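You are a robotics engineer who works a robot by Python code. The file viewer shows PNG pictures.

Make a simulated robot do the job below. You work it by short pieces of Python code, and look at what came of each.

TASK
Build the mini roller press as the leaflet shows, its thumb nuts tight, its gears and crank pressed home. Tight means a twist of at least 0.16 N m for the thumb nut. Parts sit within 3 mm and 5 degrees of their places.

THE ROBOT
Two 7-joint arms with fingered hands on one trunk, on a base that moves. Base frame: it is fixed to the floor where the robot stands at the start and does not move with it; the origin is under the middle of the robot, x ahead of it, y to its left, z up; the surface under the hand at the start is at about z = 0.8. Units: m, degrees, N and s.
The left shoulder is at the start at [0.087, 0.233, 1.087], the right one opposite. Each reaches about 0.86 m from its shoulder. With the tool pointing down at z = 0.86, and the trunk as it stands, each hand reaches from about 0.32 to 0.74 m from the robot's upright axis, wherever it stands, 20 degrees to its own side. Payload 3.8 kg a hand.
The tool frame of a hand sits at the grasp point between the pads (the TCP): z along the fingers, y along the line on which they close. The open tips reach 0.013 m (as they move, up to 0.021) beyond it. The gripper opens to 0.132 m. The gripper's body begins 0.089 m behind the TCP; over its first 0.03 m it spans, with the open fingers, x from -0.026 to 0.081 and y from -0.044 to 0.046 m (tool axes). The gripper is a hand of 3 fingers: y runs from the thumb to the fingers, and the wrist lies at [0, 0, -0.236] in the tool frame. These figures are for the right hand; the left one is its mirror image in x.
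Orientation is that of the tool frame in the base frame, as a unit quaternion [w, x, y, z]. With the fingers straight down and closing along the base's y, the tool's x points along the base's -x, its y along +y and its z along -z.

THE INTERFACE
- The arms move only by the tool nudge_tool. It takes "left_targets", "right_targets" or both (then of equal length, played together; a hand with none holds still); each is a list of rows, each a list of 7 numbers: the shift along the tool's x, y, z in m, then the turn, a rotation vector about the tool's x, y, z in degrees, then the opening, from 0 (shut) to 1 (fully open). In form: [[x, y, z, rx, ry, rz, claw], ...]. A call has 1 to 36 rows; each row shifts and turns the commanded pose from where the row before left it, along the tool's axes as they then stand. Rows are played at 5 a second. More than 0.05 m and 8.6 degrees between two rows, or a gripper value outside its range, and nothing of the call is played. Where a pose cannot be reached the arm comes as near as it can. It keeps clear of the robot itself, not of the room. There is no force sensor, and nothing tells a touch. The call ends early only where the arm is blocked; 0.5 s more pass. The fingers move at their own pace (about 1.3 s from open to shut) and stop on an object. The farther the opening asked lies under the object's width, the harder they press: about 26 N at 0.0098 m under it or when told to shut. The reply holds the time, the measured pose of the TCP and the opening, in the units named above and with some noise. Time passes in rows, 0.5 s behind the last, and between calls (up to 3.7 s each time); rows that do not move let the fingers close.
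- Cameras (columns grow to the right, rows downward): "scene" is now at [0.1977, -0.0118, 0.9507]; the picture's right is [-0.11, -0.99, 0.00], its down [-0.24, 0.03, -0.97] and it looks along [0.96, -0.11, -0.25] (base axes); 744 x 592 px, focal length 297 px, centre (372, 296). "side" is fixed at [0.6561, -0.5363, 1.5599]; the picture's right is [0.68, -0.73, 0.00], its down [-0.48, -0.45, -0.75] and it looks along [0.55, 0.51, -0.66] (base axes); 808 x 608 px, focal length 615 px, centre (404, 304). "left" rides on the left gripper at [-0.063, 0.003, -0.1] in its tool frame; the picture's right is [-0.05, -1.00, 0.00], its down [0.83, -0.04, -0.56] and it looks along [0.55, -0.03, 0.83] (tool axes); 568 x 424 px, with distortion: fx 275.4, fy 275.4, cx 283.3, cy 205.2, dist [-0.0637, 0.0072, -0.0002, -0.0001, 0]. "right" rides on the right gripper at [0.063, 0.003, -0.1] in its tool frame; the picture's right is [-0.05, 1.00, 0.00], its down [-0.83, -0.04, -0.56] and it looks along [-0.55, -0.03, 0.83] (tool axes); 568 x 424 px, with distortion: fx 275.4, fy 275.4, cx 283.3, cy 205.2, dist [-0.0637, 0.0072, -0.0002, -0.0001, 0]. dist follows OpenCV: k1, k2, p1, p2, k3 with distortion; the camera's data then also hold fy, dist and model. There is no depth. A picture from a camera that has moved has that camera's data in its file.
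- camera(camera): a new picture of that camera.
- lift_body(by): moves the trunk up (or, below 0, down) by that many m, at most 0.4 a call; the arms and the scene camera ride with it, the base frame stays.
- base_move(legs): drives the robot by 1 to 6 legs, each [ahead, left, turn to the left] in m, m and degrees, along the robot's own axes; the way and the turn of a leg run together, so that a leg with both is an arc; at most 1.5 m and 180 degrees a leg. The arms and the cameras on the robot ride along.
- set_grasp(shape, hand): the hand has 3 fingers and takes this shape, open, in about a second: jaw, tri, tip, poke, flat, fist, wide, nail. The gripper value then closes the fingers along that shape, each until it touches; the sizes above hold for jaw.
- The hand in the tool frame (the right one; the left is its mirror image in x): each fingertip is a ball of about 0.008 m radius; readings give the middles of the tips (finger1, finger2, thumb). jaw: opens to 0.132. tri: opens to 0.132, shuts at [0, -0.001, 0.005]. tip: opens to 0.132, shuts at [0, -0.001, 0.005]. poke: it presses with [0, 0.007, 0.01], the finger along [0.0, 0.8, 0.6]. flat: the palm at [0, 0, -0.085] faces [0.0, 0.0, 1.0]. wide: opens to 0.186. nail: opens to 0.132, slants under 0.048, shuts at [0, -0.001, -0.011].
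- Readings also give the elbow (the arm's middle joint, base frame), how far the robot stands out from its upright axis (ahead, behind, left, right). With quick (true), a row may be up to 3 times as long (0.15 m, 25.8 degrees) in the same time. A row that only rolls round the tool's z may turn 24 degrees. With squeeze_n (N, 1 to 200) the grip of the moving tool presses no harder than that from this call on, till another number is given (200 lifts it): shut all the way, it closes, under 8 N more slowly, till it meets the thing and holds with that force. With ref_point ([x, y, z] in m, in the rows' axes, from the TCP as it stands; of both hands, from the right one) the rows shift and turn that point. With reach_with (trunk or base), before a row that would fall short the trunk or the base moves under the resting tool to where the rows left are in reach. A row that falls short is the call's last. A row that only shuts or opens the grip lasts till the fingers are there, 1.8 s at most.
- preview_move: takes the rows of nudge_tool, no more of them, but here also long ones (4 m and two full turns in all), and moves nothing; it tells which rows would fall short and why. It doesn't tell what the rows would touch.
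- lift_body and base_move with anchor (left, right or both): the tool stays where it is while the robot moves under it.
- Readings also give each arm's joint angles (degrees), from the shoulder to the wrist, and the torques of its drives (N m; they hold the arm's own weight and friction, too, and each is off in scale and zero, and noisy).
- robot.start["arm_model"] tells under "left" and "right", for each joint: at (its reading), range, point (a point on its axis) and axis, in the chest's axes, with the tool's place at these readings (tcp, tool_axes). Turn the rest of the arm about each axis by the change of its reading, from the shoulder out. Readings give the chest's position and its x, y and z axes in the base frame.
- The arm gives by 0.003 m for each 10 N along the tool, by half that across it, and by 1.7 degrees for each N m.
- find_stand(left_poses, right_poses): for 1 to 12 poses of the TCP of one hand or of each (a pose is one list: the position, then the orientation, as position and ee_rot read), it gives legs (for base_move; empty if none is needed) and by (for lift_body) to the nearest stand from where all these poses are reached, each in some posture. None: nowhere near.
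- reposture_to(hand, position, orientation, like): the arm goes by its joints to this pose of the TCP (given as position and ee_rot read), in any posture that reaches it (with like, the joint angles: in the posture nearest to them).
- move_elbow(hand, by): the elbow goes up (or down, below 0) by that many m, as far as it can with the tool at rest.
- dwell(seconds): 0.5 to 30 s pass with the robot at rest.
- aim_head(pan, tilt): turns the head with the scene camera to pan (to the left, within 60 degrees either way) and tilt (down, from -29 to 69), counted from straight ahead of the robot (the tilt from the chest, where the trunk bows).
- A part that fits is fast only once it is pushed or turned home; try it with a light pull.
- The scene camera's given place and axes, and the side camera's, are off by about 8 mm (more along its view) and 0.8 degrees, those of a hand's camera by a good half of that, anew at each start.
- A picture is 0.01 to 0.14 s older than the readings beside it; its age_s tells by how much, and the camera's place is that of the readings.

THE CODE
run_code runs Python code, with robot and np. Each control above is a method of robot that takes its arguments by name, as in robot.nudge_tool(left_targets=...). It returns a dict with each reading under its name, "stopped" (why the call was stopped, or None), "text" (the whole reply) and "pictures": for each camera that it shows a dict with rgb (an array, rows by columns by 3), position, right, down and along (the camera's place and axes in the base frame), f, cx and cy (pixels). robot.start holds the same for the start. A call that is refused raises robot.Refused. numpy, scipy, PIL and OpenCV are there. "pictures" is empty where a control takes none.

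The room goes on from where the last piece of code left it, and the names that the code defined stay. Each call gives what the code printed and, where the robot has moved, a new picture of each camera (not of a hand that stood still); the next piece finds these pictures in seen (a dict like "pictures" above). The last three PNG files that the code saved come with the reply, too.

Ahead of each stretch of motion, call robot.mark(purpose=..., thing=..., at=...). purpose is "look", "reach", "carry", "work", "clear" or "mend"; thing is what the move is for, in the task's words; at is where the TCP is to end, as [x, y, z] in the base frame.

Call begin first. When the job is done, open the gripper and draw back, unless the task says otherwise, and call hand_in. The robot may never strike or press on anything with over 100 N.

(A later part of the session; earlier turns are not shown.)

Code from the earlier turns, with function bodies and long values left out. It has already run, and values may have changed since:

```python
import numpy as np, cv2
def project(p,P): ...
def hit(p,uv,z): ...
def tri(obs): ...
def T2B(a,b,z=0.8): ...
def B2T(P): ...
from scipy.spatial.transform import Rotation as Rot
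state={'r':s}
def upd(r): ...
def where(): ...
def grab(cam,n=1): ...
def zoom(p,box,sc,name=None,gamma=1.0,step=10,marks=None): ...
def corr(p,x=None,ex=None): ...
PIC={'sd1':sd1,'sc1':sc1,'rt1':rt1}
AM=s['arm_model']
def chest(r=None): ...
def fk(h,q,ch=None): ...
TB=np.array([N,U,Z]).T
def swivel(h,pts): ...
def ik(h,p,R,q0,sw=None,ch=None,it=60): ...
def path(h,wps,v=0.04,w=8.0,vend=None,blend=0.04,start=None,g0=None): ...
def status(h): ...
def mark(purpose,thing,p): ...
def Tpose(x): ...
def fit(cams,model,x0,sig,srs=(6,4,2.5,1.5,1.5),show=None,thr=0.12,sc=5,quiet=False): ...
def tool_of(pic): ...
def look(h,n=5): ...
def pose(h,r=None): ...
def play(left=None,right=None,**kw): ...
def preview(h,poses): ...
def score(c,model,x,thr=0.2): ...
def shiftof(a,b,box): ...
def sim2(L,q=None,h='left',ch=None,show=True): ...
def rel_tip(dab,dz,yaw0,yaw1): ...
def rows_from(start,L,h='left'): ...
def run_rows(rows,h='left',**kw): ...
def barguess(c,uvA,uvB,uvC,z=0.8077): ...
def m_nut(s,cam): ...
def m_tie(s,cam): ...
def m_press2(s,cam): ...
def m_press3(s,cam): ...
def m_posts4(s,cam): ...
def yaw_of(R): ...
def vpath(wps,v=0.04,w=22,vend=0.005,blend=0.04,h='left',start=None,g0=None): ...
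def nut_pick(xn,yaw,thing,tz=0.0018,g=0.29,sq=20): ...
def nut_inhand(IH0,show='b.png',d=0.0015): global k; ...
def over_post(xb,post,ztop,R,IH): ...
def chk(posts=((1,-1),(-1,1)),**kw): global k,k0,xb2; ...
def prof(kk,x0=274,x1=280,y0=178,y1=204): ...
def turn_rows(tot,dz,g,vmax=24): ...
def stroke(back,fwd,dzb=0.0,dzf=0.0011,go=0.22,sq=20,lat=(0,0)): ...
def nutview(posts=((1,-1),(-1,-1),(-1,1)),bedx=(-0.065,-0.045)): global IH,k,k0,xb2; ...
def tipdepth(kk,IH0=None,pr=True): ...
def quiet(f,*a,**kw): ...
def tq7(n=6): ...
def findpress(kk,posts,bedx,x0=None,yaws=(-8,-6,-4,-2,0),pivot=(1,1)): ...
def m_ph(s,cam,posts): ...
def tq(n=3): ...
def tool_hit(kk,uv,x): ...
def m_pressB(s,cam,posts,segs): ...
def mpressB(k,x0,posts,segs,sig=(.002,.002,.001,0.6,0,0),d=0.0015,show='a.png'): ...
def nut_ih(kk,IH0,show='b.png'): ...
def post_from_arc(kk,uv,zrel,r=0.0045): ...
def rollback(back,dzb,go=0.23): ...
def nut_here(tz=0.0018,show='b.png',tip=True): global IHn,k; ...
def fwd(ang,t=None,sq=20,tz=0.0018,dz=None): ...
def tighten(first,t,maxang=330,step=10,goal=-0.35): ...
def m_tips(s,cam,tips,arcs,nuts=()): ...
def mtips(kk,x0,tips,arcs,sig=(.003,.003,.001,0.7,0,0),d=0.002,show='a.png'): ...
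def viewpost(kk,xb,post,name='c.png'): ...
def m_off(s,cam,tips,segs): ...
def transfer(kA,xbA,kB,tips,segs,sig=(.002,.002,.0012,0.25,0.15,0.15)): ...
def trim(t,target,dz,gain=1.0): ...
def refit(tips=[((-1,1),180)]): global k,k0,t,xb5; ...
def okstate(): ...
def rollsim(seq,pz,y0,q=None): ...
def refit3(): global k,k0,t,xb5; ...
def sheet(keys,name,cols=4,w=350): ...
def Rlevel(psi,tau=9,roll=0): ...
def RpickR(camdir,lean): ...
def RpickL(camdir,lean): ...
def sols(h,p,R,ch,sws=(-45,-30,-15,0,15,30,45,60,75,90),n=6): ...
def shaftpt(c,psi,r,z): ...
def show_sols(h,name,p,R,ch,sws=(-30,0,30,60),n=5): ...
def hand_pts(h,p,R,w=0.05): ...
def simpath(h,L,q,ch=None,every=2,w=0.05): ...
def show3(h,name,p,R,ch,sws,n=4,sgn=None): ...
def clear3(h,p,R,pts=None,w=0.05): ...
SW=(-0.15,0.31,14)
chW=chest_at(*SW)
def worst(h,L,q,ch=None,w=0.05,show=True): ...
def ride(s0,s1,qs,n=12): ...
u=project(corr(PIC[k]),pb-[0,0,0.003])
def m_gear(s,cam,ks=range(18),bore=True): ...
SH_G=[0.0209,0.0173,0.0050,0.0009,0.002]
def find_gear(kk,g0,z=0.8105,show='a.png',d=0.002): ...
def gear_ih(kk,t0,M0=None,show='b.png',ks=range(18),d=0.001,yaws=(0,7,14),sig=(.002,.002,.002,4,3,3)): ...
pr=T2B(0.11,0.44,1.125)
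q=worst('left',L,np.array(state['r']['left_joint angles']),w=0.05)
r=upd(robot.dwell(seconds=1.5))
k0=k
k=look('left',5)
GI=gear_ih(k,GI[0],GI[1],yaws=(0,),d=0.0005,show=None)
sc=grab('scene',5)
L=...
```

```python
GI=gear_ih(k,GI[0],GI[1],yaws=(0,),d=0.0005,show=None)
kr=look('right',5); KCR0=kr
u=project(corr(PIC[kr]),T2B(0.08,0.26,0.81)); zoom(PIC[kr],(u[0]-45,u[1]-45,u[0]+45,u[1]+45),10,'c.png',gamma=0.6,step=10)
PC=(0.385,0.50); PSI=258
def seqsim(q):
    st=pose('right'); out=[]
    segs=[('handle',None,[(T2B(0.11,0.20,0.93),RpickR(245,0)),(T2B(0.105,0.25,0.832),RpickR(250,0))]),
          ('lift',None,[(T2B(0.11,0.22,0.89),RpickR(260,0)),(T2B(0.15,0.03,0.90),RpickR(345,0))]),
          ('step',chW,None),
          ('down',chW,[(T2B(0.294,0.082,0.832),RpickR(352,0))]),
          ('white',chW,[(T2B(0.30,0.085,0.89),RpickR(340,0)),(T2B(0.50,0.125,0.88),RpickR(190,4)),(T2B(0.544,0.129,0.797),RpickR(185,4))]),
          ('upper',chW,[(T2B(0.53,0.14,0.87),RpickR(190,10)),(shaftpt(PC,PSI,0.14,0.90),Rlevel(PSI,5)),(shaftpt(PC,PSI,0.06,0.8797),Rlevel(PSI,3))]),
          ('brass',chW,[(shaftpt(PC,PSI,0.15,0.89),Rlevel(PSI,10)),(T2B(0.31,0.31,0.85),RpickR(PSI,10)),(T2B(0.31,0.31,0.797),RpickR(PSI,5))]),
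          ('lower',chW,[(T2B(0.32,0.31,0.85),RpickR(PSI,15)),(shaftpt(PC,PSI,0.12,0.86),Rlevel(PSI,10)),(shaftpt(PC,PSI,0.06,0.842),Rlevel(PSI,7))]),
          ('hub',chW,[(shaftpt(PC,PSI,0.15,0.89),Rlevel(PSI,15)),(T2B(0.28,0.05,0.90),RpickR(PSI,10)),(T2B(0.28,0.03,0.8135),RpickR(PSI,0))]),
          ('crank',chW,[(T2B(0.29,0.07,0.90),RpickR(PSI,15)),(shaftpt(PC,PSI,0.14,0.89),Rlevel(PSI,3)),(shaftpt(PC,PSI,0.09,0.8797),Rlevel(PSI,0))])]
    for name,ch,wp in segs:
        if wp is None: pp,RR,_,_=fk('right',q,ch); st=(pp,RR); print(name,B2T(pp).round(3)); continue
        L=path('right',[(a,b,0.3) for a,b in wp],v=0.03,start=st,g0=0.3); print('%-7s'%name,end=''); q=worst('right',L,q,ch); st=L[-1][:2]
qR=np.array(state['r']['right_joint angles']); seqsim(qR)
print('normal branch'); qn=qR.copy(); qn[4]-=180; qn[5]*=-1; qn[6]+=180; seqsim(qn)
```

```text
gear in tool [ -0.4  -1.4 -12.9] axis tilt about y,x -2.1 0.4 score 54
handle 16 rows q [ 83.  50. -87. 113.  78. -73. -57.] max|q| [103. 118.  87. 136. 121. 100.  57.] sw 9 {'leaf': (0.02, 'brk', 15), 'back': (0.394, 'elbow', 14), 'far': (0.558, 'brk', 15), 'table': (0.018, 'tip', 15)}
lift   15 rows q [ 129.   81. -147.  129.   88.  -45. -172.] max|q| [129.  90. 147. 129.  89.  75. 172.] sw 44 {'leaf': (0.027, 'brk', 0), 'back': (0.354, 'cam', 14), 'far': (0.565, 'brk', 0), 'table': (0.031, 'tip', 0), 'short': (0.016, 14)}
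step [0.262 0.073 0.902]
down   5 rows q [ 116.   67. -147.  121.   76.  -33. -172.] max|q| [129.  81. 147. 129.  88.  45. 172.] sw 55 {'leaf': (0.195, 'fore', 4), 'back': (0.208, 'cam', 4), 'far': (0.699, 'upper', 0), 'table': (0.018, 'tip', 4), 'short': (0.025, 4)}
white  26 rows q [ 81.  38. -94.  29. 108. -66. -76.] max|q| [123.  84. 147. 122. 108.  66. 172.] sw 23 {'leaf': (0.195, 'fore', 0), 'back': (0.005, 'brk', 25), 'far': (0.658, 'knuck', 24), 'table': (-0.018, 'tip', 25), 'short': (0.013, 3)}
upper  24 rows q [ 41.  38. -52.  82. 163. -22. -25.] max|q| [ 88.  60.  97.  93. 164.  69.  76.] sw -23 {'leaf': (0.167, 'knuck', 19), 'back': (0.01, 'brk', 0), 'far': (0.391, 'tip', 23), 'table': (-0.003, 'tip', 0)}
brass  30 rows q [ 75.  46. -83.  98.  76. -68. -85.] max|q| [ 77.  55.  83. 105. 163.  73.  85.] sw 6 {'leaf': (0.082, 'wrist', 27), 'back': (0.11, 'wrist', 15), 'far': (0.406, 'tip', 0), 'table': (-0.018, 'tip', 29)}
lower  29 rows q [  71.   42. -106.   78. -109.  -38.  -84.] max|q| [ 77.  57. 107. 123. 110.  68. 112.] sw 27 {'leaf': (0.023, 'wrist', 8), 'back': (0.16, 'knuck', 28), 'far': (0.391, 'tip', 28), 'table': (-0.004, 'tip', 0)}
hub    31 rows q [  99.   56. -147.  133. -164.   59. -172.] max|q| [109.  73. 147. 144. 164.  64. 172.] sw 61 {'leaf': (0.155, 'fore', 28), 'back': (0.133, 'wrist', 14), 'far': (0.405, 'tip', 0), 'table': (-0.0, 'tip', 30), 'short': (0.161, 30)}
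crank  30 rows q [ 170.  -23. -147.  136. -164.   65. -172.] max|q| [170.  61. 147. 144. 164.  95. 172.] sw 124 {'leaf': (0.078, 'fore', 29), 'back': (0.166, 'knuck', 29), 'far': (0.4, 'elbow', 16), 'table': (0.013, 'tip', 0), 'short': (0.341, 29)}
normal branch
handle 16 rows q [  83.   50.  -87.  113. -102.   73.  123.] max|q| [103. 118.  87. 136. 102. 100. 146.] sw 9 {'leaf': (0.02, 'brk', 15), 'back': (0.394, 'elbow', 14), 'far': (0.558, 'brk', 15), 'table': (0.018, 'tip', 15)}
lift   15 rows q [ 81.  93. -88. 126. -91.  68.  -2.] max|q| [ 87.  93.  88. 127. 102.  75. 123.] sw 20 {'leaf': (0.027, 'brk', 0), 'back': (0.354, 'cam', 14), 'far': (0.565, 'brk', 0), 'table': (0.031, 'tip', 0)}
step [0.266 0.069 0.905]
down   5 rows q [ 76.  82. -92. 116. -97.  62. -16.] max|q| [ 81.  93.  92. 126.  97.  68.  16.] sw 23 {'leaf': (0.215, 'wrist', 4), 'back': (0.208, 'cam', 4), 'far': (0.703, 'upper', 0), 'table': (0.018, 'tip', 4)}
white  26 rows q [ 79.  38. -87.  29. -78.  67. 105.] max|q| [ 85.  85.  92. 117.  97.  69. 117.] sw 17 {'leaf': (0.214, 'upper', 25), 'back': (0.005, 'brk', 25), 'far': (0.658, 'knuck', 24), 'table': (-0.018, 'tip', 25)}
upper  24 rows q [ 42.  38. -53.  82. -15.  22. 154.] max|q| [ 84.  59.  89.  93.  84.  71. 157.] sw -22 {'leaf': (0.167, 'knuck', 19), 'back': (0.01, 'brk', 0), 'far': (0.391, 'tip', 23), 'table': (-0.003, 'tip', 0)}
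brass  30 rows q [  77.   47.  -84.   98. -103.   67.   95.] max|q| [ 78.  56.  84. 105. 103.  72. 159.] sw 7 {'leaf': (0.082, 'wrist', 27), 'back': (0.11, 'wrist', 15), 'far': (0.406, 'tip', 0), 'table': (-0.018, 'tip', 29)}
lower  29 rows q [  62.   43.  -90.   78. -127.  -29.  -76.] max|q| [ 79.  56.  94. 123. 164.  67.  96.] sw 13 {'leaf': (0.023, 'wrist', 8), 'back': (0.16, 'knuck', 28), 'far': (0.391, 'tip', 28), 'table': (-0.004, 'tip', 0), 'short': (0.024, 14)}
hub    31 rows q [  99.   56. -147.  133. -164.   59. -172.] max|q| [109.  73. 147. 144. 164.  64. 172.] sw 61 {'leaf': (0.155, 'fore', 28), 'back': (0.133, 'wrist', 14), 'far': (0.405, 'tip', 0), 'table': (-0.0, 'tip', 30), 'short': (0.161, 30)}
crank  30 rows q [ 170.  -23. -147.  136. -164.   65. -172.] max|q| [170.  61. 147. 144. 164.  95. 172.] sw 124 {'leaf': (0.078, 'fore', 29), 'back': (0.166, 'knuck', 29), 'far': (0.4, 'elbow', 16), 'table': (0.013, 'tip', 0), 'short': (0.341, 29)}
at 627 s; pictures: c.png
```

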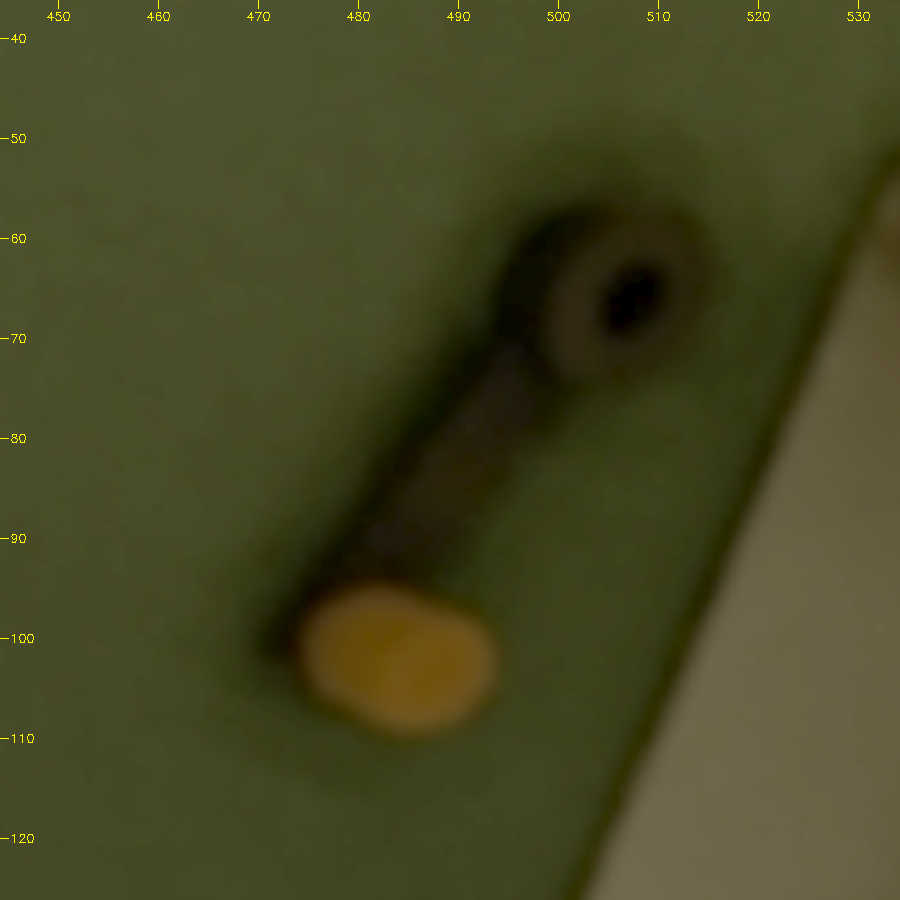

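```python
def run_seq(q,st,segs,h='right',verbose=False):
    for name,ch,wp in segs:
        if wp is None: pp,RR,_,_=fk(h,q,ch); st=(pp,RR); print(name,B2T(pp).round(3)); continue
        if isinstance(wp,(int,float)):
            for s_ in np.linspace(swivel(h,fk(h,q,ch)[2]),wp,6): q,e,pts=ik(h,st[0],st[1],q,s_,ch)
            print(name,q.round(0),round(e,4)); continue
        L=path(h,[(a,b,0.3) for a,b in wp],v=0.03,start=st,g0=0.3); q_=q; m6=999; mdq=0
        for pp,RR,g in L:
            q1,e,pts=ik(h,pp,RR,q_,None,ch); mdq=max(mdq,np.abs(q1-q_).max()); q_=q1; m6=min(m6,abs(q_[5]))
        print('%-7s min|q6| %.0f maxdq %.0f '%(name,m6,mdq),end=''); q=worst(h,L,q,ch); st=L[-1][:2]
    return q,st
PC=(0.38,0.51); PSI=260
pre=[('handle',None,[(T2B(0.11,0.20,0.93),RpickR(240,0)),(T2B(0.105,0.25,0.832),RpickR(245,0))]),
     ('lift',None,[(T2B(0.11,0.22,0.89),RpickR(250,0)),(T2B(0.17,0.03,0.90),RpickR(270,0))]),('step',chW,None),
     ('down',chW,[(T2B(0.31,0.05,0.832),RpickR(265,0))]),
     ('white',chW,[(T2B(0.32,0.055,0.89),RpickR(255,0)),(T2B(0.50,0.125,0.88),RpickR(190,4)),(T2B(0.544,0.129,0.797),RpickR(185,4))])]
qw,stw=run_seq(qR,pose('right'),pre)
print('F1')
q1_,s1_=run_seq(qw,stw,[('upper',chW,[(T2B(0.53,0.14,0.87),RpickR(190,10)),(T2B(0.45,0.27,0.90),RpickR(265,35)),(shaftpt(PC,PSI,0.13,0.89),Rlevel(PSI,5)),(shaftpt(PC,PSI,0.06,0.8797),Rlevel(PSI,3))])])
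print('F2')
q2_,s2_=run_seq(qw,stw,[('lift',chW,[(T2B(0.52,0.14,0.88),RpickR(190,15)),(T2B(0.46,0.22,0.92),RpickR(190,45))]),('elbow',chW,45),
   ('upper',chW,[(T2B(0.43,0.29,0.92),Rlevel(205,15)),(shaftpt(PC,PSI,0.13,0.89),Rlevel(PSI,5)),(shaftpt(PC,PSI,0.06,0.8797),Rlevel(PSI,3))])])
```

```text
handle  min|q6| 73 maxdq 6 16 rows q [ 83.  50. -87. 113.  78. -73. -52.] max|q| [103. 118.  87. 136. 121. 100.  52.] sw 10 {'leaf': (0.021, 'brk', 15), 'back': (0.394, 'elbow', 14), 'far': (0.556, 'knuck', 15), 'table': (0.018, 'tip', 15)}
lift    min|q6| 69 maxdq 8 11 rows q [  80.   91.  -86.  122.   90.  -69. -110.] max|q| [ 86.  91.  87. 124.  90.  75. 110.] sw 20 {'leaf': (0.028, 'brk', 0), 'back': (0.352, 'knuck', 10), 'far': (0.564, 'knuck', 0), 'table': (0.031, 'tip', 0)}
step [0.286 0.066 0.905]
down    min|q6| 61 maxdq 3 5 rows q [  73.   85.  -90.  112.   86.  -61. -117.] max|q| [ 80.  91.  90. 122.  90.  69. 117.] sw 24 {'leaf': (0.233, 'brk', 0), 'back': (0.212, 'knuck', 4), 'far': (0.703, 'upper', 0), 'table': (0.018, 'tip', 4)}
white   min|q6| 63 maxdq 9 15 rows q [ 78.  38. -84.  29.  99. -68. -75.] max|q| [ 83.  87.  90. 113.  99.  71. 117.] sw 15 {'leaf': (0.214, 'upper', 14), 'back': (0.005, 'brk', 14), 'far': (0.658, 'knuck', 13), 'table': (-0.018, 'tip', 14)}
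F1
upper   min|q6| 3 maxdq 12 39 rows q [  30.   19.  -21.   79.  -73.   42. -172.] max|q| [ 83.  66.  86. 111. 112.  68. 172.] sw -59 {'leaf': (0.149, 'wrist', 22), 'back': (0.01, 'brk', 0), 'far': (0.383, 'tip', 38), 'table': (-0.003, 'tip', 0)}
F2
lift    min|q6| 52 maxdq 15 9 rows q [ 83.  67. -91. 114.  34. -60.   3.] max|q| [ 86.  68.  92. 114.  99.  68.  75.] sw 17 {'leaf': (0.126, 'wrist', 8), 'back': (0.012, 'brk', 0), 'far': (0.572, 'knuck', 8), 'table': (-0.004, 'tip', 0)}
elbow [ 112.   59. -129.  113.   32.  -46.   28.] 0.0
upper   min|q6| 2 maxdq 12 33 rows q [ 40.  35. -47.  80. -30.  25. 165.] max|q| [112.  73. 129. 117.  32.  52. 171.] sw -28 {'leaf': (0.102, 'wrist', 21), 'back': (0.106, 'tip', 7), 'far': (0.383, 'tip', 32), 'table': (0.038, 'brk', 32)}
at 627 s; pictures: none, as the robot has not moved
```

```python
print(where())
status('left'); status('right')
```

```text
base a,b,hrel [-0.289  0.221] 21.3
None
left t=626.7 TCP [0.1118 0.4413 1.1247] yaw 120.1 tilt 1.5 w 0.0258 q [117.6, 48.4, -82.5, 89.7, -64.8, 90.5, 74.8] sw 16 {'leaf': (0.06, 'fing'), 'back': (0.421, 'fing'), 'far': (0.088, 'elbow')}
   tips [[-0.0119, 0.0202, -0.0109], [0.012, 0.0197, -0.0105], [-0.0002, -0.0245, -0.0124]] tq [14.55, 3.91, 6.8, -3.07, 0.02, -0.11, 0.05]
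right t=626.7 TCP [ 0.083  -0.0439  1.1319] yaw 3.6 tilt 0.1 w 0.1318 q [102.8, 117.8, -68.7, 130.2, 121.0, -100.1, -33.8] sw 1 {'leaf': (0.293, 'fing'), 'back': (0.459, 'fore'), 'far': (0.729, 'upper')}
   tips [[0.0128, 0.0743, 0.0044], [-0.0121, 0.0745, 0.0046], [0.0003, -0.0755, 0.0041]] tq [3.75, -0.87, 6.14, -3.11, -0.01, 0.12, 0.01]
at 627 s; pictures: none, as the robot has not moved
```

```python
from PIL import Image
ps=grab('side',3); pc=grab('scene',3)
Image.fromarray(np.clip(ps['rgb'],0,255).astype(np.uint8)).save('a.png')
Image.fromarray(np.clip(pc['rgb'],0,255).astype(np.uint8)).save('b.png')
Image.fromarray(np.clip(PIC[KCR0]['rgb'],0,255).astype(np.uint8)).resize((1136,848)).save('c.png')
print(AM['right']['range'])
```

```text
[[-66.0, 170.0], [-23.0, 147.0], [-147.0, 147.0], [2.0, 144.0], [-164.0, 164.0], [-115.0, 115.0], [-172.0, 172.0]]
at 627 s; pictures: a.png, b.png, c.png
```

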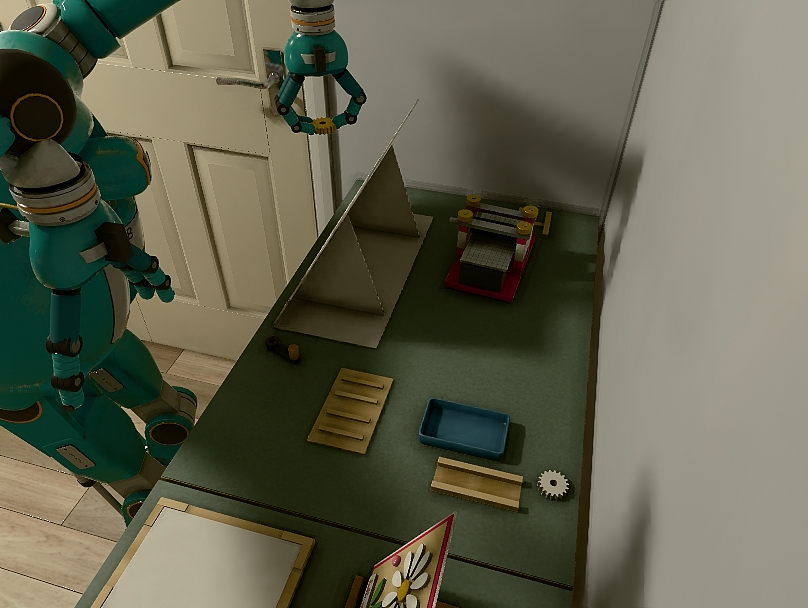

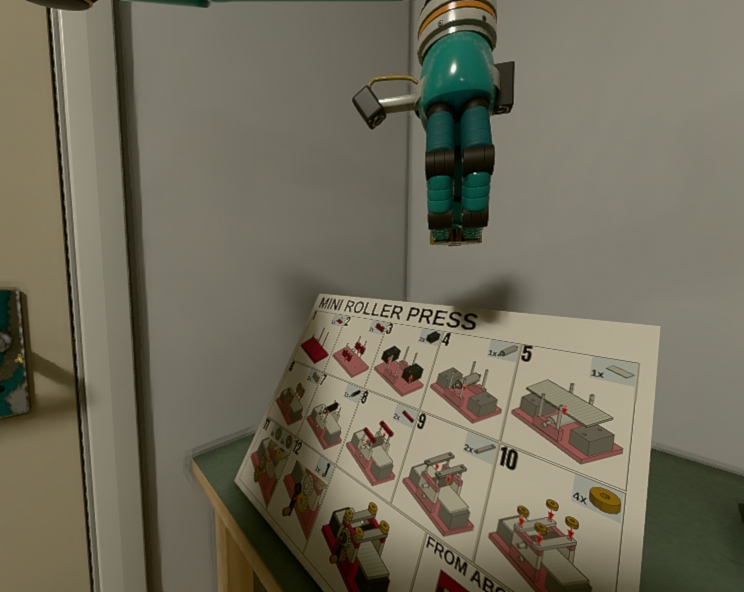

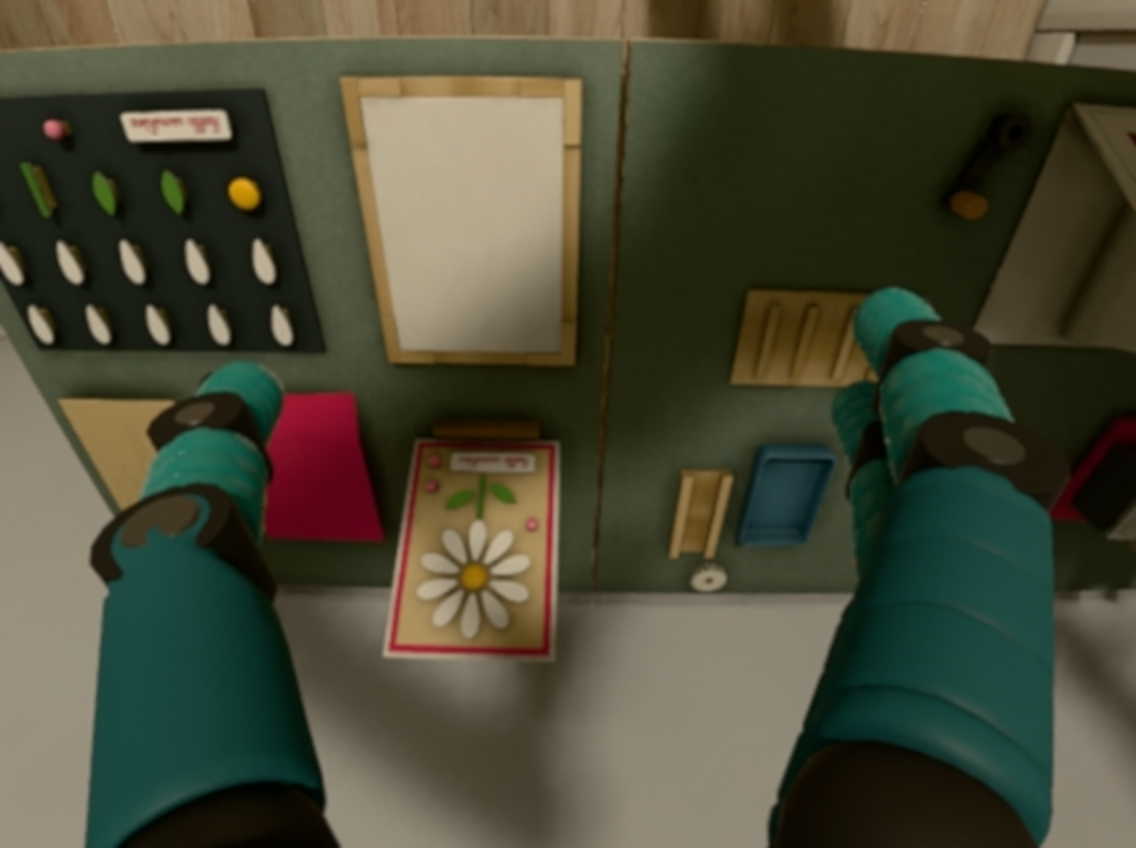

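```python
print(PC,PSI,SW, B2T(chW[0]))
qR=np.array(state['r']['right joint angles'] if 'right joint angles' in state['r'] else qR,float)
print([k for k in state['r'].keys()])
for nm,p,R in [('white',T2B(0.544,0.129,0.7962),RpickR(185,4)),('brass250',T2B(0.31,0.31,0.7962),RpickR(250,0)),('brass200',T2B(0.31,0.31,0.7962),RpickR(200,0)),
               ('up',shaftpt(PC,PSI,0.08,0.88),Rlevel(PSI,0)),('low',shaftpt(PC,PSI,0.07,0.842),Rlevel(PSI,5))]:
    show3('right',nm,p,R,chW,(-15,0,15,30,45,60),n=5)
```

```text
(0.38, 0.51) 260 (-0.15, 0.31, 14) [-0.16354687  0.30793547  1.1813    ]
['stopped', 'text', 'time', 'left_position', 'left_ee_rot', 'left_width', 'left_shape', 'left_fingertips', 'left_joint angles', 'left_joint torques', 'left_elbow', 'right_position', 'right_ee_rot', 'right_width', 'right_shape', 'right_fingertips', 'right_joint angles', 'right_joint torques', 'right_elbow', "left joints allow a turn about the tool's z of", 'trunk travel left (down, up)', 'robot x, y, heading', 'stands out', 'chest position', 'chest axes', 'head pan, tilt', 'pictures']
  right white
      -15 [ 72.  35. -53.  29.  71. -76. -76.] [0.24 0.06 1.1 ] (0.209, 'upper') (0.658, 'knuck')
      -15 [  72.   36.  -53.   29. -109.   76.  104.] [0.24 0.06 1.1 ] (0.209, 'upper') (0.658, 'knuck')
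      0 [ 75.  37. -69.  29.  85. -72. -75.] [0.25 0.06 1.11] (0.212, 'upper') (0.658, 'knuck')
      15 [ 78.  38. -85.  29. -80.  68. 105.] [0.25 0.06 1.12] (0.213, 'upper') (0.658, 'knuck')
      15 [ 78.  38. -85.  29. 100. -68. -75.] [0.25 0.06 1.12] (0.213, 'upper') (0.658, 'knuck')
      30 [  82.   38. -101.   29.  115.  -64.  -77.] [0.25 0.07 1.13] (0.212, 'upper') (0.658, 'knuck')
      45 [  86.   37. -117.   29.  130.  -61.  -79.] [0.25 0.08 1.14] (0.209, 'upper') (0.658, 'knuck')
      60 [  89.   35. -132.   29.  146.  -58.  -83.] [0.26 0.09 1.15] (0.203, 'elbow') (0.658, 'knuck')
  right brass250
      -15 [ 62.  39. -62.  94.  66. -88. -82.] [0.22 0.03 1.05] (0.085, 'fore') (0.498, 'brk')
      -15 [  62.   39.  -62.   94. -114.   88.   98.] [0.22 0.02 1.05] (0.085, 'fore') (0.498, 'brk')
      0 [ 73.  42. -78.  94.  75. -77. -78.] [0.24 0.03 1.11] (0.086, 'fore') (0.498, 'brk')
      0 [  73.   42.  -77.   94. -105.   77.  102.] [0.24 0.03 1.11] (0.086, 'fore') (0.498, 'brk')
      15 [ 84.  43. -93.  95.  83. -66. -76.] [0.25 0.04 1.16] (0.086, 'fore') (0.498, 'brk')
      15 [ 84.  43. -93.  95. -97.  66. 104.] [0.25 0.04 1.16] (0.086, 'fore') (0.498, 'brk')
      30 [  95.   41. -109.   94.   92.  -54.  -75.] [0.26 0.07 1.21] (0.085, 'fore') (0.498, 'brk')
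      30 [  95.   41. -109.   94.  -88.   54.  105.] [0.26 0.07 1.21] (0.085, 'fore') (0.498, 'brk')
      45 [ 105.   36. -124.   94.  -77.   43.  103.] [0.25 0.11 1.25] (0.082, 'fore') (0.498, 'brk')
      45 [ 105.   36. -124.   94.  103.  -43.  -77.] [0.25 0.11 1.25] (0.082, 'fore') (0.498, 'brk')
      60 [ 113.   30. -137.   94.  -62.   32.   96.] [0.24 0.15 1.28] (0.079, 'fore') (0.498, 'brk')
      60 [ 113.   30. -137.   94.  118.  -32.  -84.] [0.24 0.15 1.28] (0.078, 'fore') (0.498, 'brk')
  right brass200
      -15 [ 63.  39. -62.  94.  66. -88. -32.] [0.22 0.02 1.05] (0.085, 'fore') (0.476, 'knuck')
      0 [ 73.  42. -78.  94.  75. -77. -28.] [0.24 0.03 1.11] (0.086, 'fore') (0.476, 'knuck')
      15 [ 84.  43. -93.  95.  83. -66. -26.] [0.25 0.04 1.16] (0.086, 'fore') (0.476, 'knuck')
      30 [  95.   41. -109.   94.   92.  -54.  -25.] [0.26 0.07 1.21] (0.085, 'fore') (0.476, 'knuck')
      30 [  95.   41. -109.   94.  -88.   54.  155.] [0.26 0.07 1.21] (0.085, 'fore') (0.476, 'knuck')
      45 [ 105.   36. -124.   94.  -77.   43.  153.] [0.25 0.11 1.25] (0.082, 'fore') (0.476, 'knuck')
      60 [ 113.   30. -137.   94.  118.  -32.  -34.] [0.24 0.15 1.28] (0.078, 'fore') (0.476, 'knuck')
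  right up
      -15 [ 44.  41. -59.  80.   3.  27. 139.] [ 0.16 -0.03  0.99] (0.182, 'knuck') (0.403, 'tip')
      0 [  53.   45.  -74.   81. -148.  -30.  -62.] [ 0.19 -0.03  1.02] (0.182, 'knuck') (0.403, 'tip')
      0 [ 53.  45. -75.  81.  32.  30. 118.] [ 0.19 -0.03  1.02] (0.182, 'knuck') (0.403, 'tip')
      15 [ 63.  46. -91.  81.  54.  37. 105.] [ 0.21 -0.01  1.06] (0.182, 'knuck') (0.403, 'tip')
      30 [  73.   44. -108.   81.   70.   46.   97.] [0.24 0.01 1.1 ] (0.182, 'knuck') (0.403, 'tip')
      30 [  73.   44. -108.   81. -110.  -46.  -83.] [0.24 0.01 1.1 ] (0.182, 'knuck') (0.403, 'tip')
      45 [  82.   40. -123.   80.   83.   56.   94.] [0.25 0.05 1.13] (0.182, 'knuck') (0.403, 'tip')
      45 [  82.   40. -123.   80.  -97.  -56.  -86.] [0.25 0.05 1.13] (0.182, 'knuck') (0.403, 'tip')
  right low
      0 [  53.   41.  -76.   76. -153.  -28.  -58.] [ 0.19 -0.01  1.01] (0.196, 'fore') (0.393, 'tip')
      0 [ 53.  41. -76.  76.  27.  28. 122.] [ 0.19 -0.01  1.01] (0.196, 'fore') (0.393, 'tip')
      15 [  63.   42.  -92.   76. -129.  -34.  -73.] [0.21 0.   1.05] (0.194, 'fore') (0.393, 'tip')
      15 [ 63.  42. -92.  76.  51.  34. 107.] [0.21 0.   1.05] (0.194, 'fore') (0.393, 'tip')
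      30 [  72.   41. -108.   76.   69.   42.   99.] [0.23 0.03 1.08] (0.189, 'fore') (0.393, 'tip')
      45 [  80.   37. -124.   76.   82.   52.   96.] [0.25 0.06 1.11] (0.178, 'fore') (0.393, 'tip')
      45 [  80.   37. -124.   76.  -98.  -52.  -84.] [0.25 0.06 1.11] (0.178, 'fore') (0.393, 'tip')
      60 [  87.   31. -138.   75.   94.   62.   95.] [0.25 0.1  1.13] (0.159, 'fore') (0.393, 'tip')
      60 [  87.   31. -138.   75.  -86.  -62.  -85.] [0.25 0.1  1.13] (0.159, 'fore') (0.393, 'tip')
at 627 s; pictures: none, as the robot has not moved
```

```python
qR=np.array(state['r']['right_joint angles'],float)
ch0=chest()
st=pose('right')
segs=[('pick',ch0,[(T2B(0.11,0.20,0.93),RpickR(245,0)),(T2B(0.105,0.25,0.88),RpickR(245,0)),(T2B(0.105,0.25,0.832),RpickR(245,0))]),
      ('lift',ch0,[(T2B(0.105,0.245,0.88),RpickR(245,0)),(T2B(0.17,0.03,0.90),RpickR(270,0))]),
      ('ride',chW,None),
      ('down',chW,[(T2B(0.31,0.05,0.87),RpickR(275,0)),(T2B(0.31,0.05,0.832),RpickR(275,0))]),
      ('white',chW,[(T2B(0.31,0.05,0.89),RpickR(270,0)),(T2B(0.535,0.129,0.88),RpickR(185,4)),(T2B(0.544,0.129,0.7962),RpickR(185,4))]),
      ('wlift',chW,[(T2B(0.54,0.129,0.86),RpickR(185,4)),(T2B(0.42,0.20,0.90),RpickR(215,10))])]
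q,st=run_seq(qR,st,segs)
def jsim(q0,q1,ch,h='right',n=12):
    p0=fk(h,q0,ch)[0]; p1=fk(h,q1,ch)[0]
    for t in np.linspace(0,1,n):
        q=q0+(q1-q0)*t; pp,RR,pts,_=fk(h,q,ch); c=clear3(h,pp,RR,pts,0.04); u=(p1-p0)/np.linalg.norm(p1-p0); d=np.linalg.norm(np.cross(pp-p0,u))
        print('%.2f'%t,q.round(0),B2T(pp).round(3),'z',(TB.T@RR[:,2]).round(2),'x',(TB.T@RR[:,0]).round(2),'dev %.2f'%d,c['leaf'],c['back'],c['table'])
pl=shaftpt(PC,PSI,0.17,0.90); Rl=Rlevel(PSI,5)
q1,e,pts=ik('right',pl,Rl,[73,44,-108,81,70,46,97],30,chW); print(q1.round(0),e)
jsim(q,q1,chW)
for cd in (173,185,200):
    hub=T2B(0.31-0.054*np.cos(np.radians(cd-180)),0.05-0.054*np.sin(np.radians(cd-180)),0.812)
    show3('right','hub %d'%cd,hub,RpickR(cd,0),chW,(15,30,45),n=5,sgn=1)
```

```text
pick    min|q6| 73 maxdq 5 17 rows q [ 83.  50. -87. 113.  78. -73. -52.] max|q| [103. 118.  87. 136. 121. 100.  55.] sw 9 {'leaf': (0.021, 'brk', 15), 'back': (0.393, 'elbow', 14), 'far': (0.556, 'knuck', 14), 'table': (0.018, 'tip', 16)}
lift    min|q6| 69 maxdq 8 11 rows q [  80.   91.  -86.  122.   90.  -69. -110.] max|q| [ 86.  91.  87. 124.  90.  76. 110.] sw 20 {'leaf': (0.023, 'brk', 0), 'back': (0.352, 'knuck', 10), 'far': (0.558, 'knuck', 0), 'table': (0.033, 'tip', 0)}
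ride [0.286 0.066 0.905]
down    min|q6| 61 maxdq 8 5 rows q [  73.   85.  -90.  112.   86.  -61. -127.] max|q| [ 80.  91.  90. 122.  90.  69. 127.] sw 23 {'leaf': (0.236, 'brk', 0), 'back': (0.212, 'knuck', 3), 'far': (0.703, 'upper', 0), 'table': (0.018, 'tip', 4)}
white   min|q6| 63 maxdq 8 18 rows q [ 78.  38. -85.  29.  99. -68. -75.] max|q| [ 84.  88.  90. 114.  99.  72. 127.] sw 15 {'leaf': (0.213, 'upper', 17), 'back': (0.005, 'brk', 17), 'far': (0.658, 'knuck', 14), 'table': (-0.019, 'tip', 17)}
wlift   min|q6| 65 maxdq 13 9 rows q [ 86.  65. -86.  95.  89. -65. -62.] max|q| [86. 65. 86. 95. 99. 71. 75.] sw 15 {'leaf': (0.211, 'palm', 8), 'back': (0.006, 'brk', 0), 'far': (0.594, 'knuck', 8), 'table': (-0.004, 'tip', 0)}
[  69.   62. -103.   95.   58.   39.  102.] 1.3658383718157026e-05
0.00 [ 86.  65. -86.  95.  89. -65. -62.] [0.42 0.2  0.9 ] z [ 0.14  0.1  -0.98] x [-0.81 -0.56 -0.17] dev 0.00 (0.211, 'palm') (0.132, 'knuck') (0.084, 'tip')
0.09 [ 85.  65. -88.  95.  86. -55. -47.] [0.434 0.219 0.885] z [ 0.21  0.2  -0.96] x [-0.9  -0.34 -0.27] dev 0.03 (0.207, 'wrist') (0.131, 'knuck') (0.069, 'tip')
0.18 [ 83.  64. -89.  95.  84. -46. -32.] [0.444 0.237 0.874] z [ 0.27  0.3  -0.92] x [-0.95 -0.09 -0.31] dev 0.05 (0.204, 'wrist') (0.128, 'tip') (0.054, 'tip')
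0.27 [ 82.  64. -91.  95.  81. -36. -17.] [0.451 0.256 0.867] z [ 0.32  0.4  -0.86] x [-0.95  0.15 -0.28] dev 0.06 (0.202, 'wrist') (0.115, 'tip') (0.042, 'tip')
0.36 [ 80.  64. -92.  95.  78. -27.  -2.] [0.454 0.273 0.862] z [ 0.35  0.49 -0.8 ] x [-0.92  0.35 -0.19] dev 0.07 (0.201, 'cam') (0.108, 'tip') (0.033, 'tip')
0.45 [ 79.  64. -94.  95.  75. -17.  13.] [0.452 0.29  0.86 ] z [ 0.37  0.59 -0.72] x [-0.86  0.51 -0.03] dev 0.08 (0.197, 'cam') (0.106, 'tip') (0.028, 'tip')
0.55 [ 77.  63. -95.  95.  72.  -8.  28.] [0.445 0.306 0.862] z [ 0.37  0.68 -0.63] x [-0.78  0.6   0.18] dev 0.08 (0.19, 'cam') (0.108, 'dist') (0.028, 'tip')
0.64 [ 76.  63. -97.  95.  70.   2.  43.] [0.434 0.319 0.865] z [ 0.36  0.76 -0.54] x [-0.68  0.61  0.41] dev 0.07 (0.183, 'cam') (0.115, 'dist') (0.032, 'dist')
0.73 [ 74.  63. -98.  95.  67.  11.  58.] [0.419 0.33  0.871] z [ 0.33  0.84 -0.43] x [-0.56  0.54  0.63] dev 0.06 (0.176, 'cam') (0.125, 'knuck') (0.04, 'dist')
0.82 [  73.   62. -100.   95.   64.   21.   73.] [0.399 0.338 0.879] z [ 0.29  0.9  -0.32] x [-0.4   0.42  0.82] dev 0.05 (0.171, 'cam') (0.139, 'knuck') (0.053, 'dist')
0.91 [  71.   62. -101.   95.   61.   30.   87.] [0.376 0.342 0.889] z [ 0.24  0.95 -0.21] x [-0.21  0.26  0.94] dev 0.03 (0.169, 'cam') (0.158, 'knuck') (0.066, 'brk')
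1.00 [  69.   62. -103.   95.   58.   39.  102.] [0.35  0.343 0.9  ] z [ 0.17  0.98 -0.09] x [0.02 0.09 1.  ] dev 0.00 (0.159, 'knuck') (0.182, 'knuck') (0.062, 'brk')
  right hub 173
      45 [ 104.   79. -135.  121.  -99.   40.  170.] [ 0.17 -0.12  1.28] (0.227, 'wrist') (0.7, 'upper')
  right hub 185
      15 [  45.   86.  -62.  121. -105.   68.  149.] [ 0.11 -0.19  1.17] (0.237, 'wrist') (0.707, 'upper')
      30 [  78.   88. -102.  122. -102.   54.  152.] [ 0.14 -0.16  1.23] (0.237, 'wrist') (0.703, 'upper')
      45 [ 104.   81. -135.  121.  -99.   40.  156.] [ 0.17 -0.12  1.28] (0.237, 'wrist') (0.7, 'upper')
  right hub 200
      30 [  75.   90. -100.  121. -101.   54.  134.] [ 0.13 -0.17  1.23] (0.251, 'wrist') (0.703, 'upper')
      45 [ 103.   83. -136.  120.  -98.   40.  137.] [ 0.16 -0.13  1.28] (0.251, 'wrist') (0.7, 'upper')
at 627 s; pictures: none, as the robot has not moved
```

```python
Rc=RpickR(240,0)
L=path('right',[(T2B(0.10,0.16,0.97),RpickR(228,0),0.5),(T2B(0.105,0.247,0.885),Rc,0.34)],v=0.04,vend=0.008,blend=0.06)
worst('right',L,qR,w=0)
print(preview('right',L))
mark('reach','crank',T2B(0.105,0.25,0.83))
r=play(right=L); status('right')
KCR1=look('right',5)
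c=corr(PIC[KCR1]); print(project(c,T2B(0.105,0.25,0.835)),project(c,T2B(0.057,0.274,0.8145)))
Image.fromarray(np.clip(PIC[KCR1]['rgb'],0,255).astype(np.uint8)).resize((1136,848)).save('a.png')
```

```text
12 rows q [ 88.  54. -84. 117.  85. -76. -47.] max|q| [103. 118.  84. 136. 121. 100.  47.] sw 10 {'leaf': (0.029, 'dist', 11), 'back': (0.393, 'elbow', 11), 'far': (0.556, 'knuck', 11), 'table': (0.071, 'tip', 11)}
preview: every row is in reach
True
["right joints allow a turn about the tool's z of: [220.0, -120.0]"]
right t=629.6 TCP [0.1057 0.2472 0.8836] yaw 60.1 tilt 0.1 w 0.04 q [87.1, 53.5, -84.1, 116.9, 84.3, -76.4, -46.7] sw 9 {'leaf': (0.031, 'hand'), 'back': (0.371, 'elbow'), 'far': (0.56, 'hand')}
   tips [[0.0118, 0.0265, 0.0056], [-0.0118, 0.0283, 0.0052], [-0.0009, -0.0258, 0.0034]] tq [13.35, 2.82, 7.24, -0.13, -0.08, 0.19, 0.11]
   err mm [ 0.7  0.2 -1.4] deg [-0.   -0.11 -0.05]
right t=629.6 TCP [0.1052 0.2471 0.8846] yaw 60.0 tilt 0.0 w 0.04 q [87.1, 53.5, -84.1, 116.9, 84.3, -76.4, -46.7] sw 9 {'leaf': (0.031, 'hand'), 'back': (0.371, 'elbow'), 'far': (0.56, 'hand')}
   tips [[0.0118, 0.0265, 0.0056], [-0.0118, 0.0283, 0.0052], [-0.0009, -0.0258, 0.0034]] tq [13.35, 2.82, 7.24, -0.13, -0.08, 0.19, 0.11]
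[280.28329174 155.17548916] [363.80334911 134.12569674]
at 630 s; pictures: scene, right, side, a.png
```

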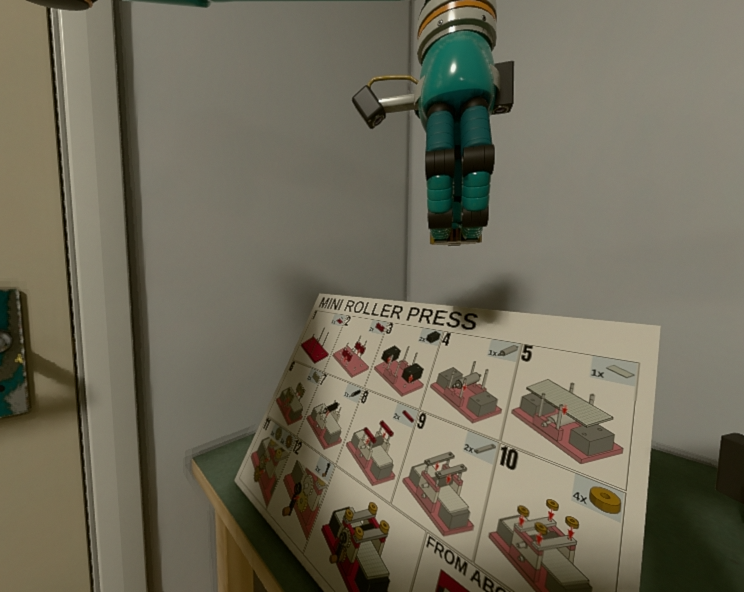

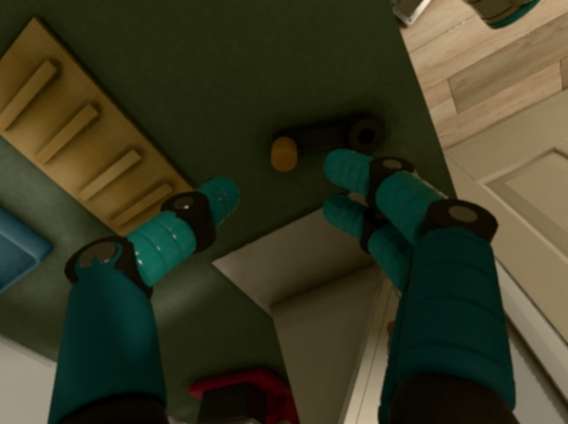

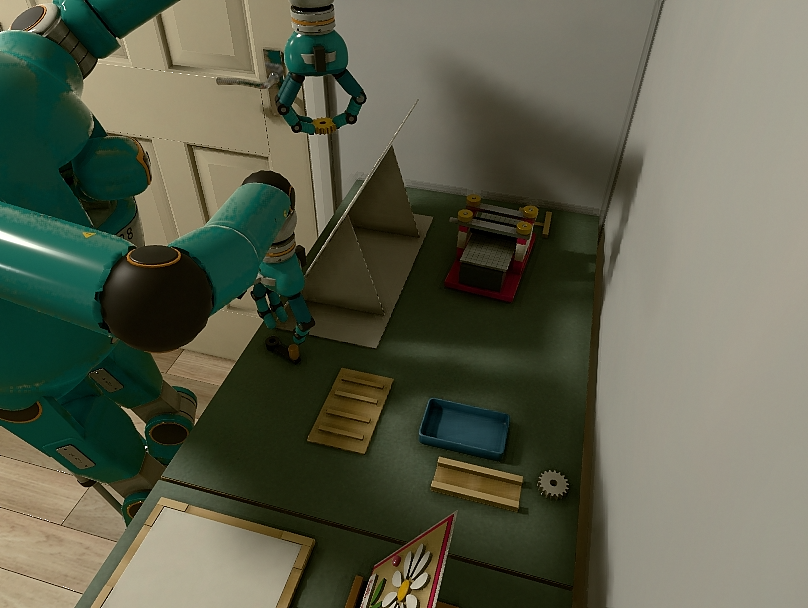

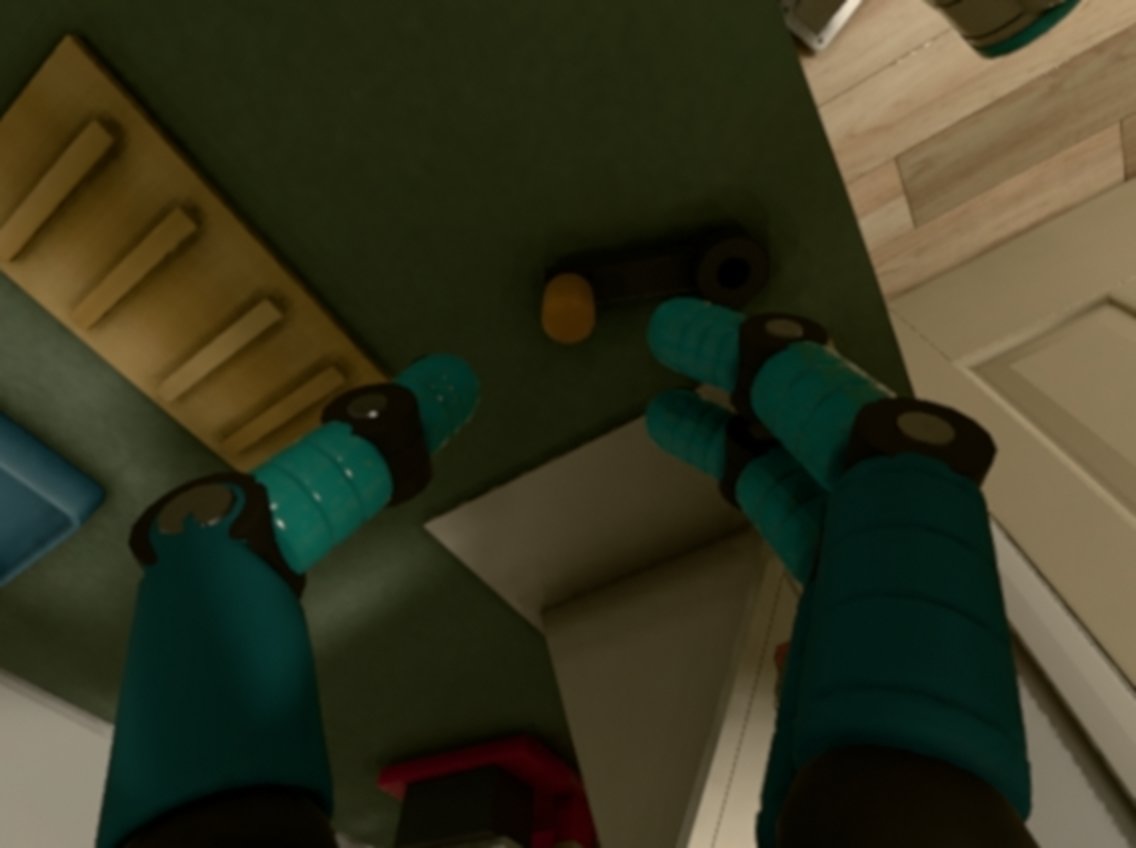

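```python
KCR1=look('right',12)
zoom(PIC[KCR1],(260,100,400,185),8,'a.png',gamma=0.5)
c0=corr(PIC[KCR0]); print(project(c0,T2B(0.105,0.25,0.835)))
zoom(PIC[KCR0],(460,45,530,120),12,'b.png',gamma=0.5)
zoom(ps,(255,325,315,375),14,'c.png',gamma=0.55)
```

```text
[486.6137762  102.26913394]
at 630 s; pictures: a.png, b.png, c.png
```

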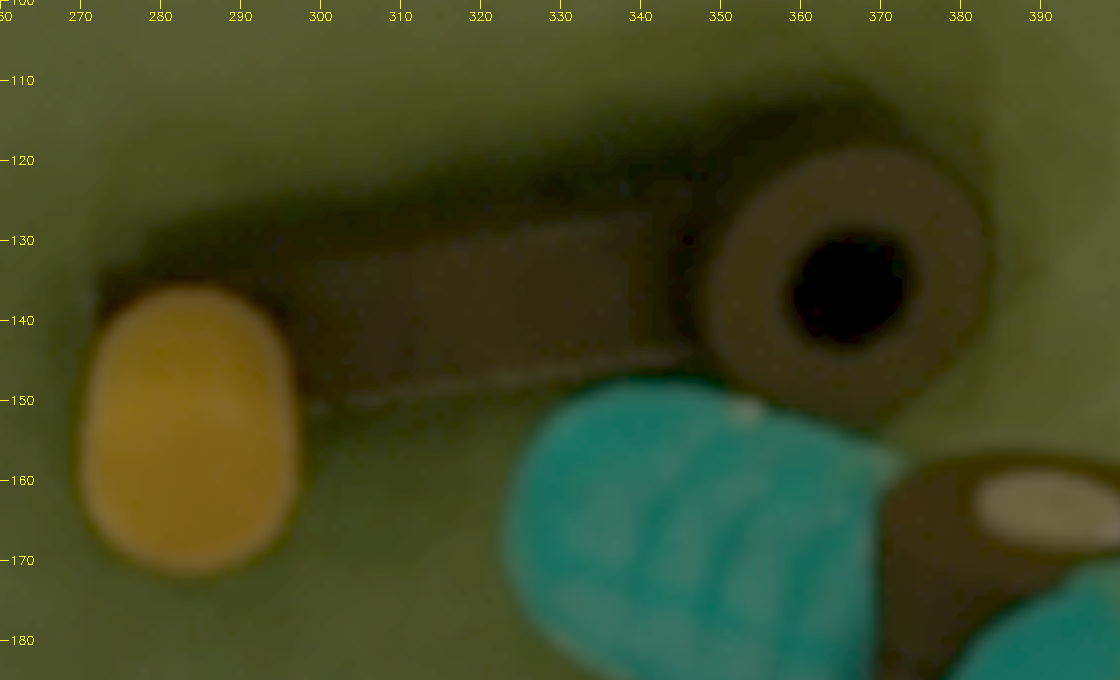

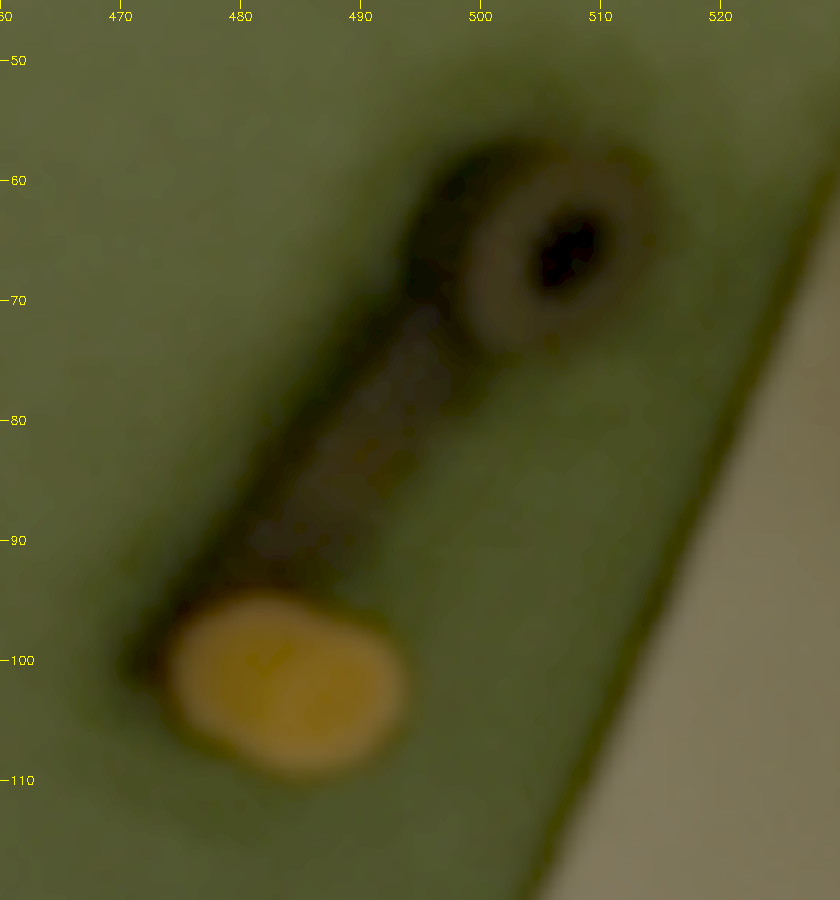

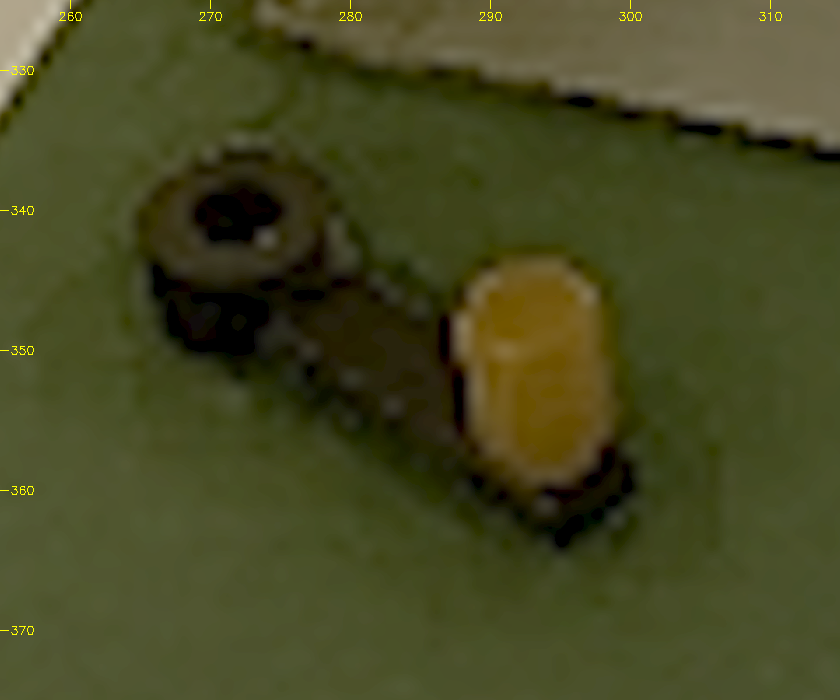

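```python
c1=corr(PIC[KCR1])
for nm,u1,u0 in [('handle top',(283.7,158.7),(486,102.7)),('handle base',(283.7,147.5),(481.3,101.3)),('hub top',(366.3,136),(507.3,66))]:
    X=tri([(c1,u1),(c0,u0)]); X=X[0] if isinstance(X,tuple) else X
    print(nm,B2T(X).round(4),project(c1,X).round(1),project(c0,X).round(1))
for z in (0.8125,0.8145,0.8165): print(z,B2T(hit(c1,(366.3,136),z)).round(4), np.linalg.norm(hit(c1,(348.2,137.5),z)-hit(c1,(384,134),z)), np.linalg.norm(hit(c1,(358.6,137),z)-hit(c1,(374.2,135),z)))
for z in (0.826,0.83,0.835): print(z,B2T(hit(c1,(283.7,158.7),z)).round(4),np.linalg.norm(hit(c1,(270.2,158.7),z)-hit(c1,(297.2,158.7),z)))
```

```text
handle top [0.1077 0.2573 0.8239] [283.3 159.1] [486.  102.4]
handle base [0.106  0.2529 0.8183] [281.8 148.9] [481.5 100.2]
hub top [0.057  0.2741 0.8176] [365.1 136. ] [507.8  65.6]
0.8125 [0.056  0.277  0.8125] 0.023303027146722995 0.010148158471180955
0.8145 [0.0561 0.276  0.8145] 0.023033313176761595 0.010030701623543707
0.8165 [0.0563 0.2751 0.8165] 0.022763599206800173 0.009913244775906412
0.826 [0.1068 0.2564 0.826 ] 0.016958496960626433
0.83 [0.1058 0.2549 0.83  ] 0.016532666399535517
0.835 [0.1045 0.253  0.835 ] 0.01600037819817186
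at 630 s; pictures: none, as the robot has not moved
```

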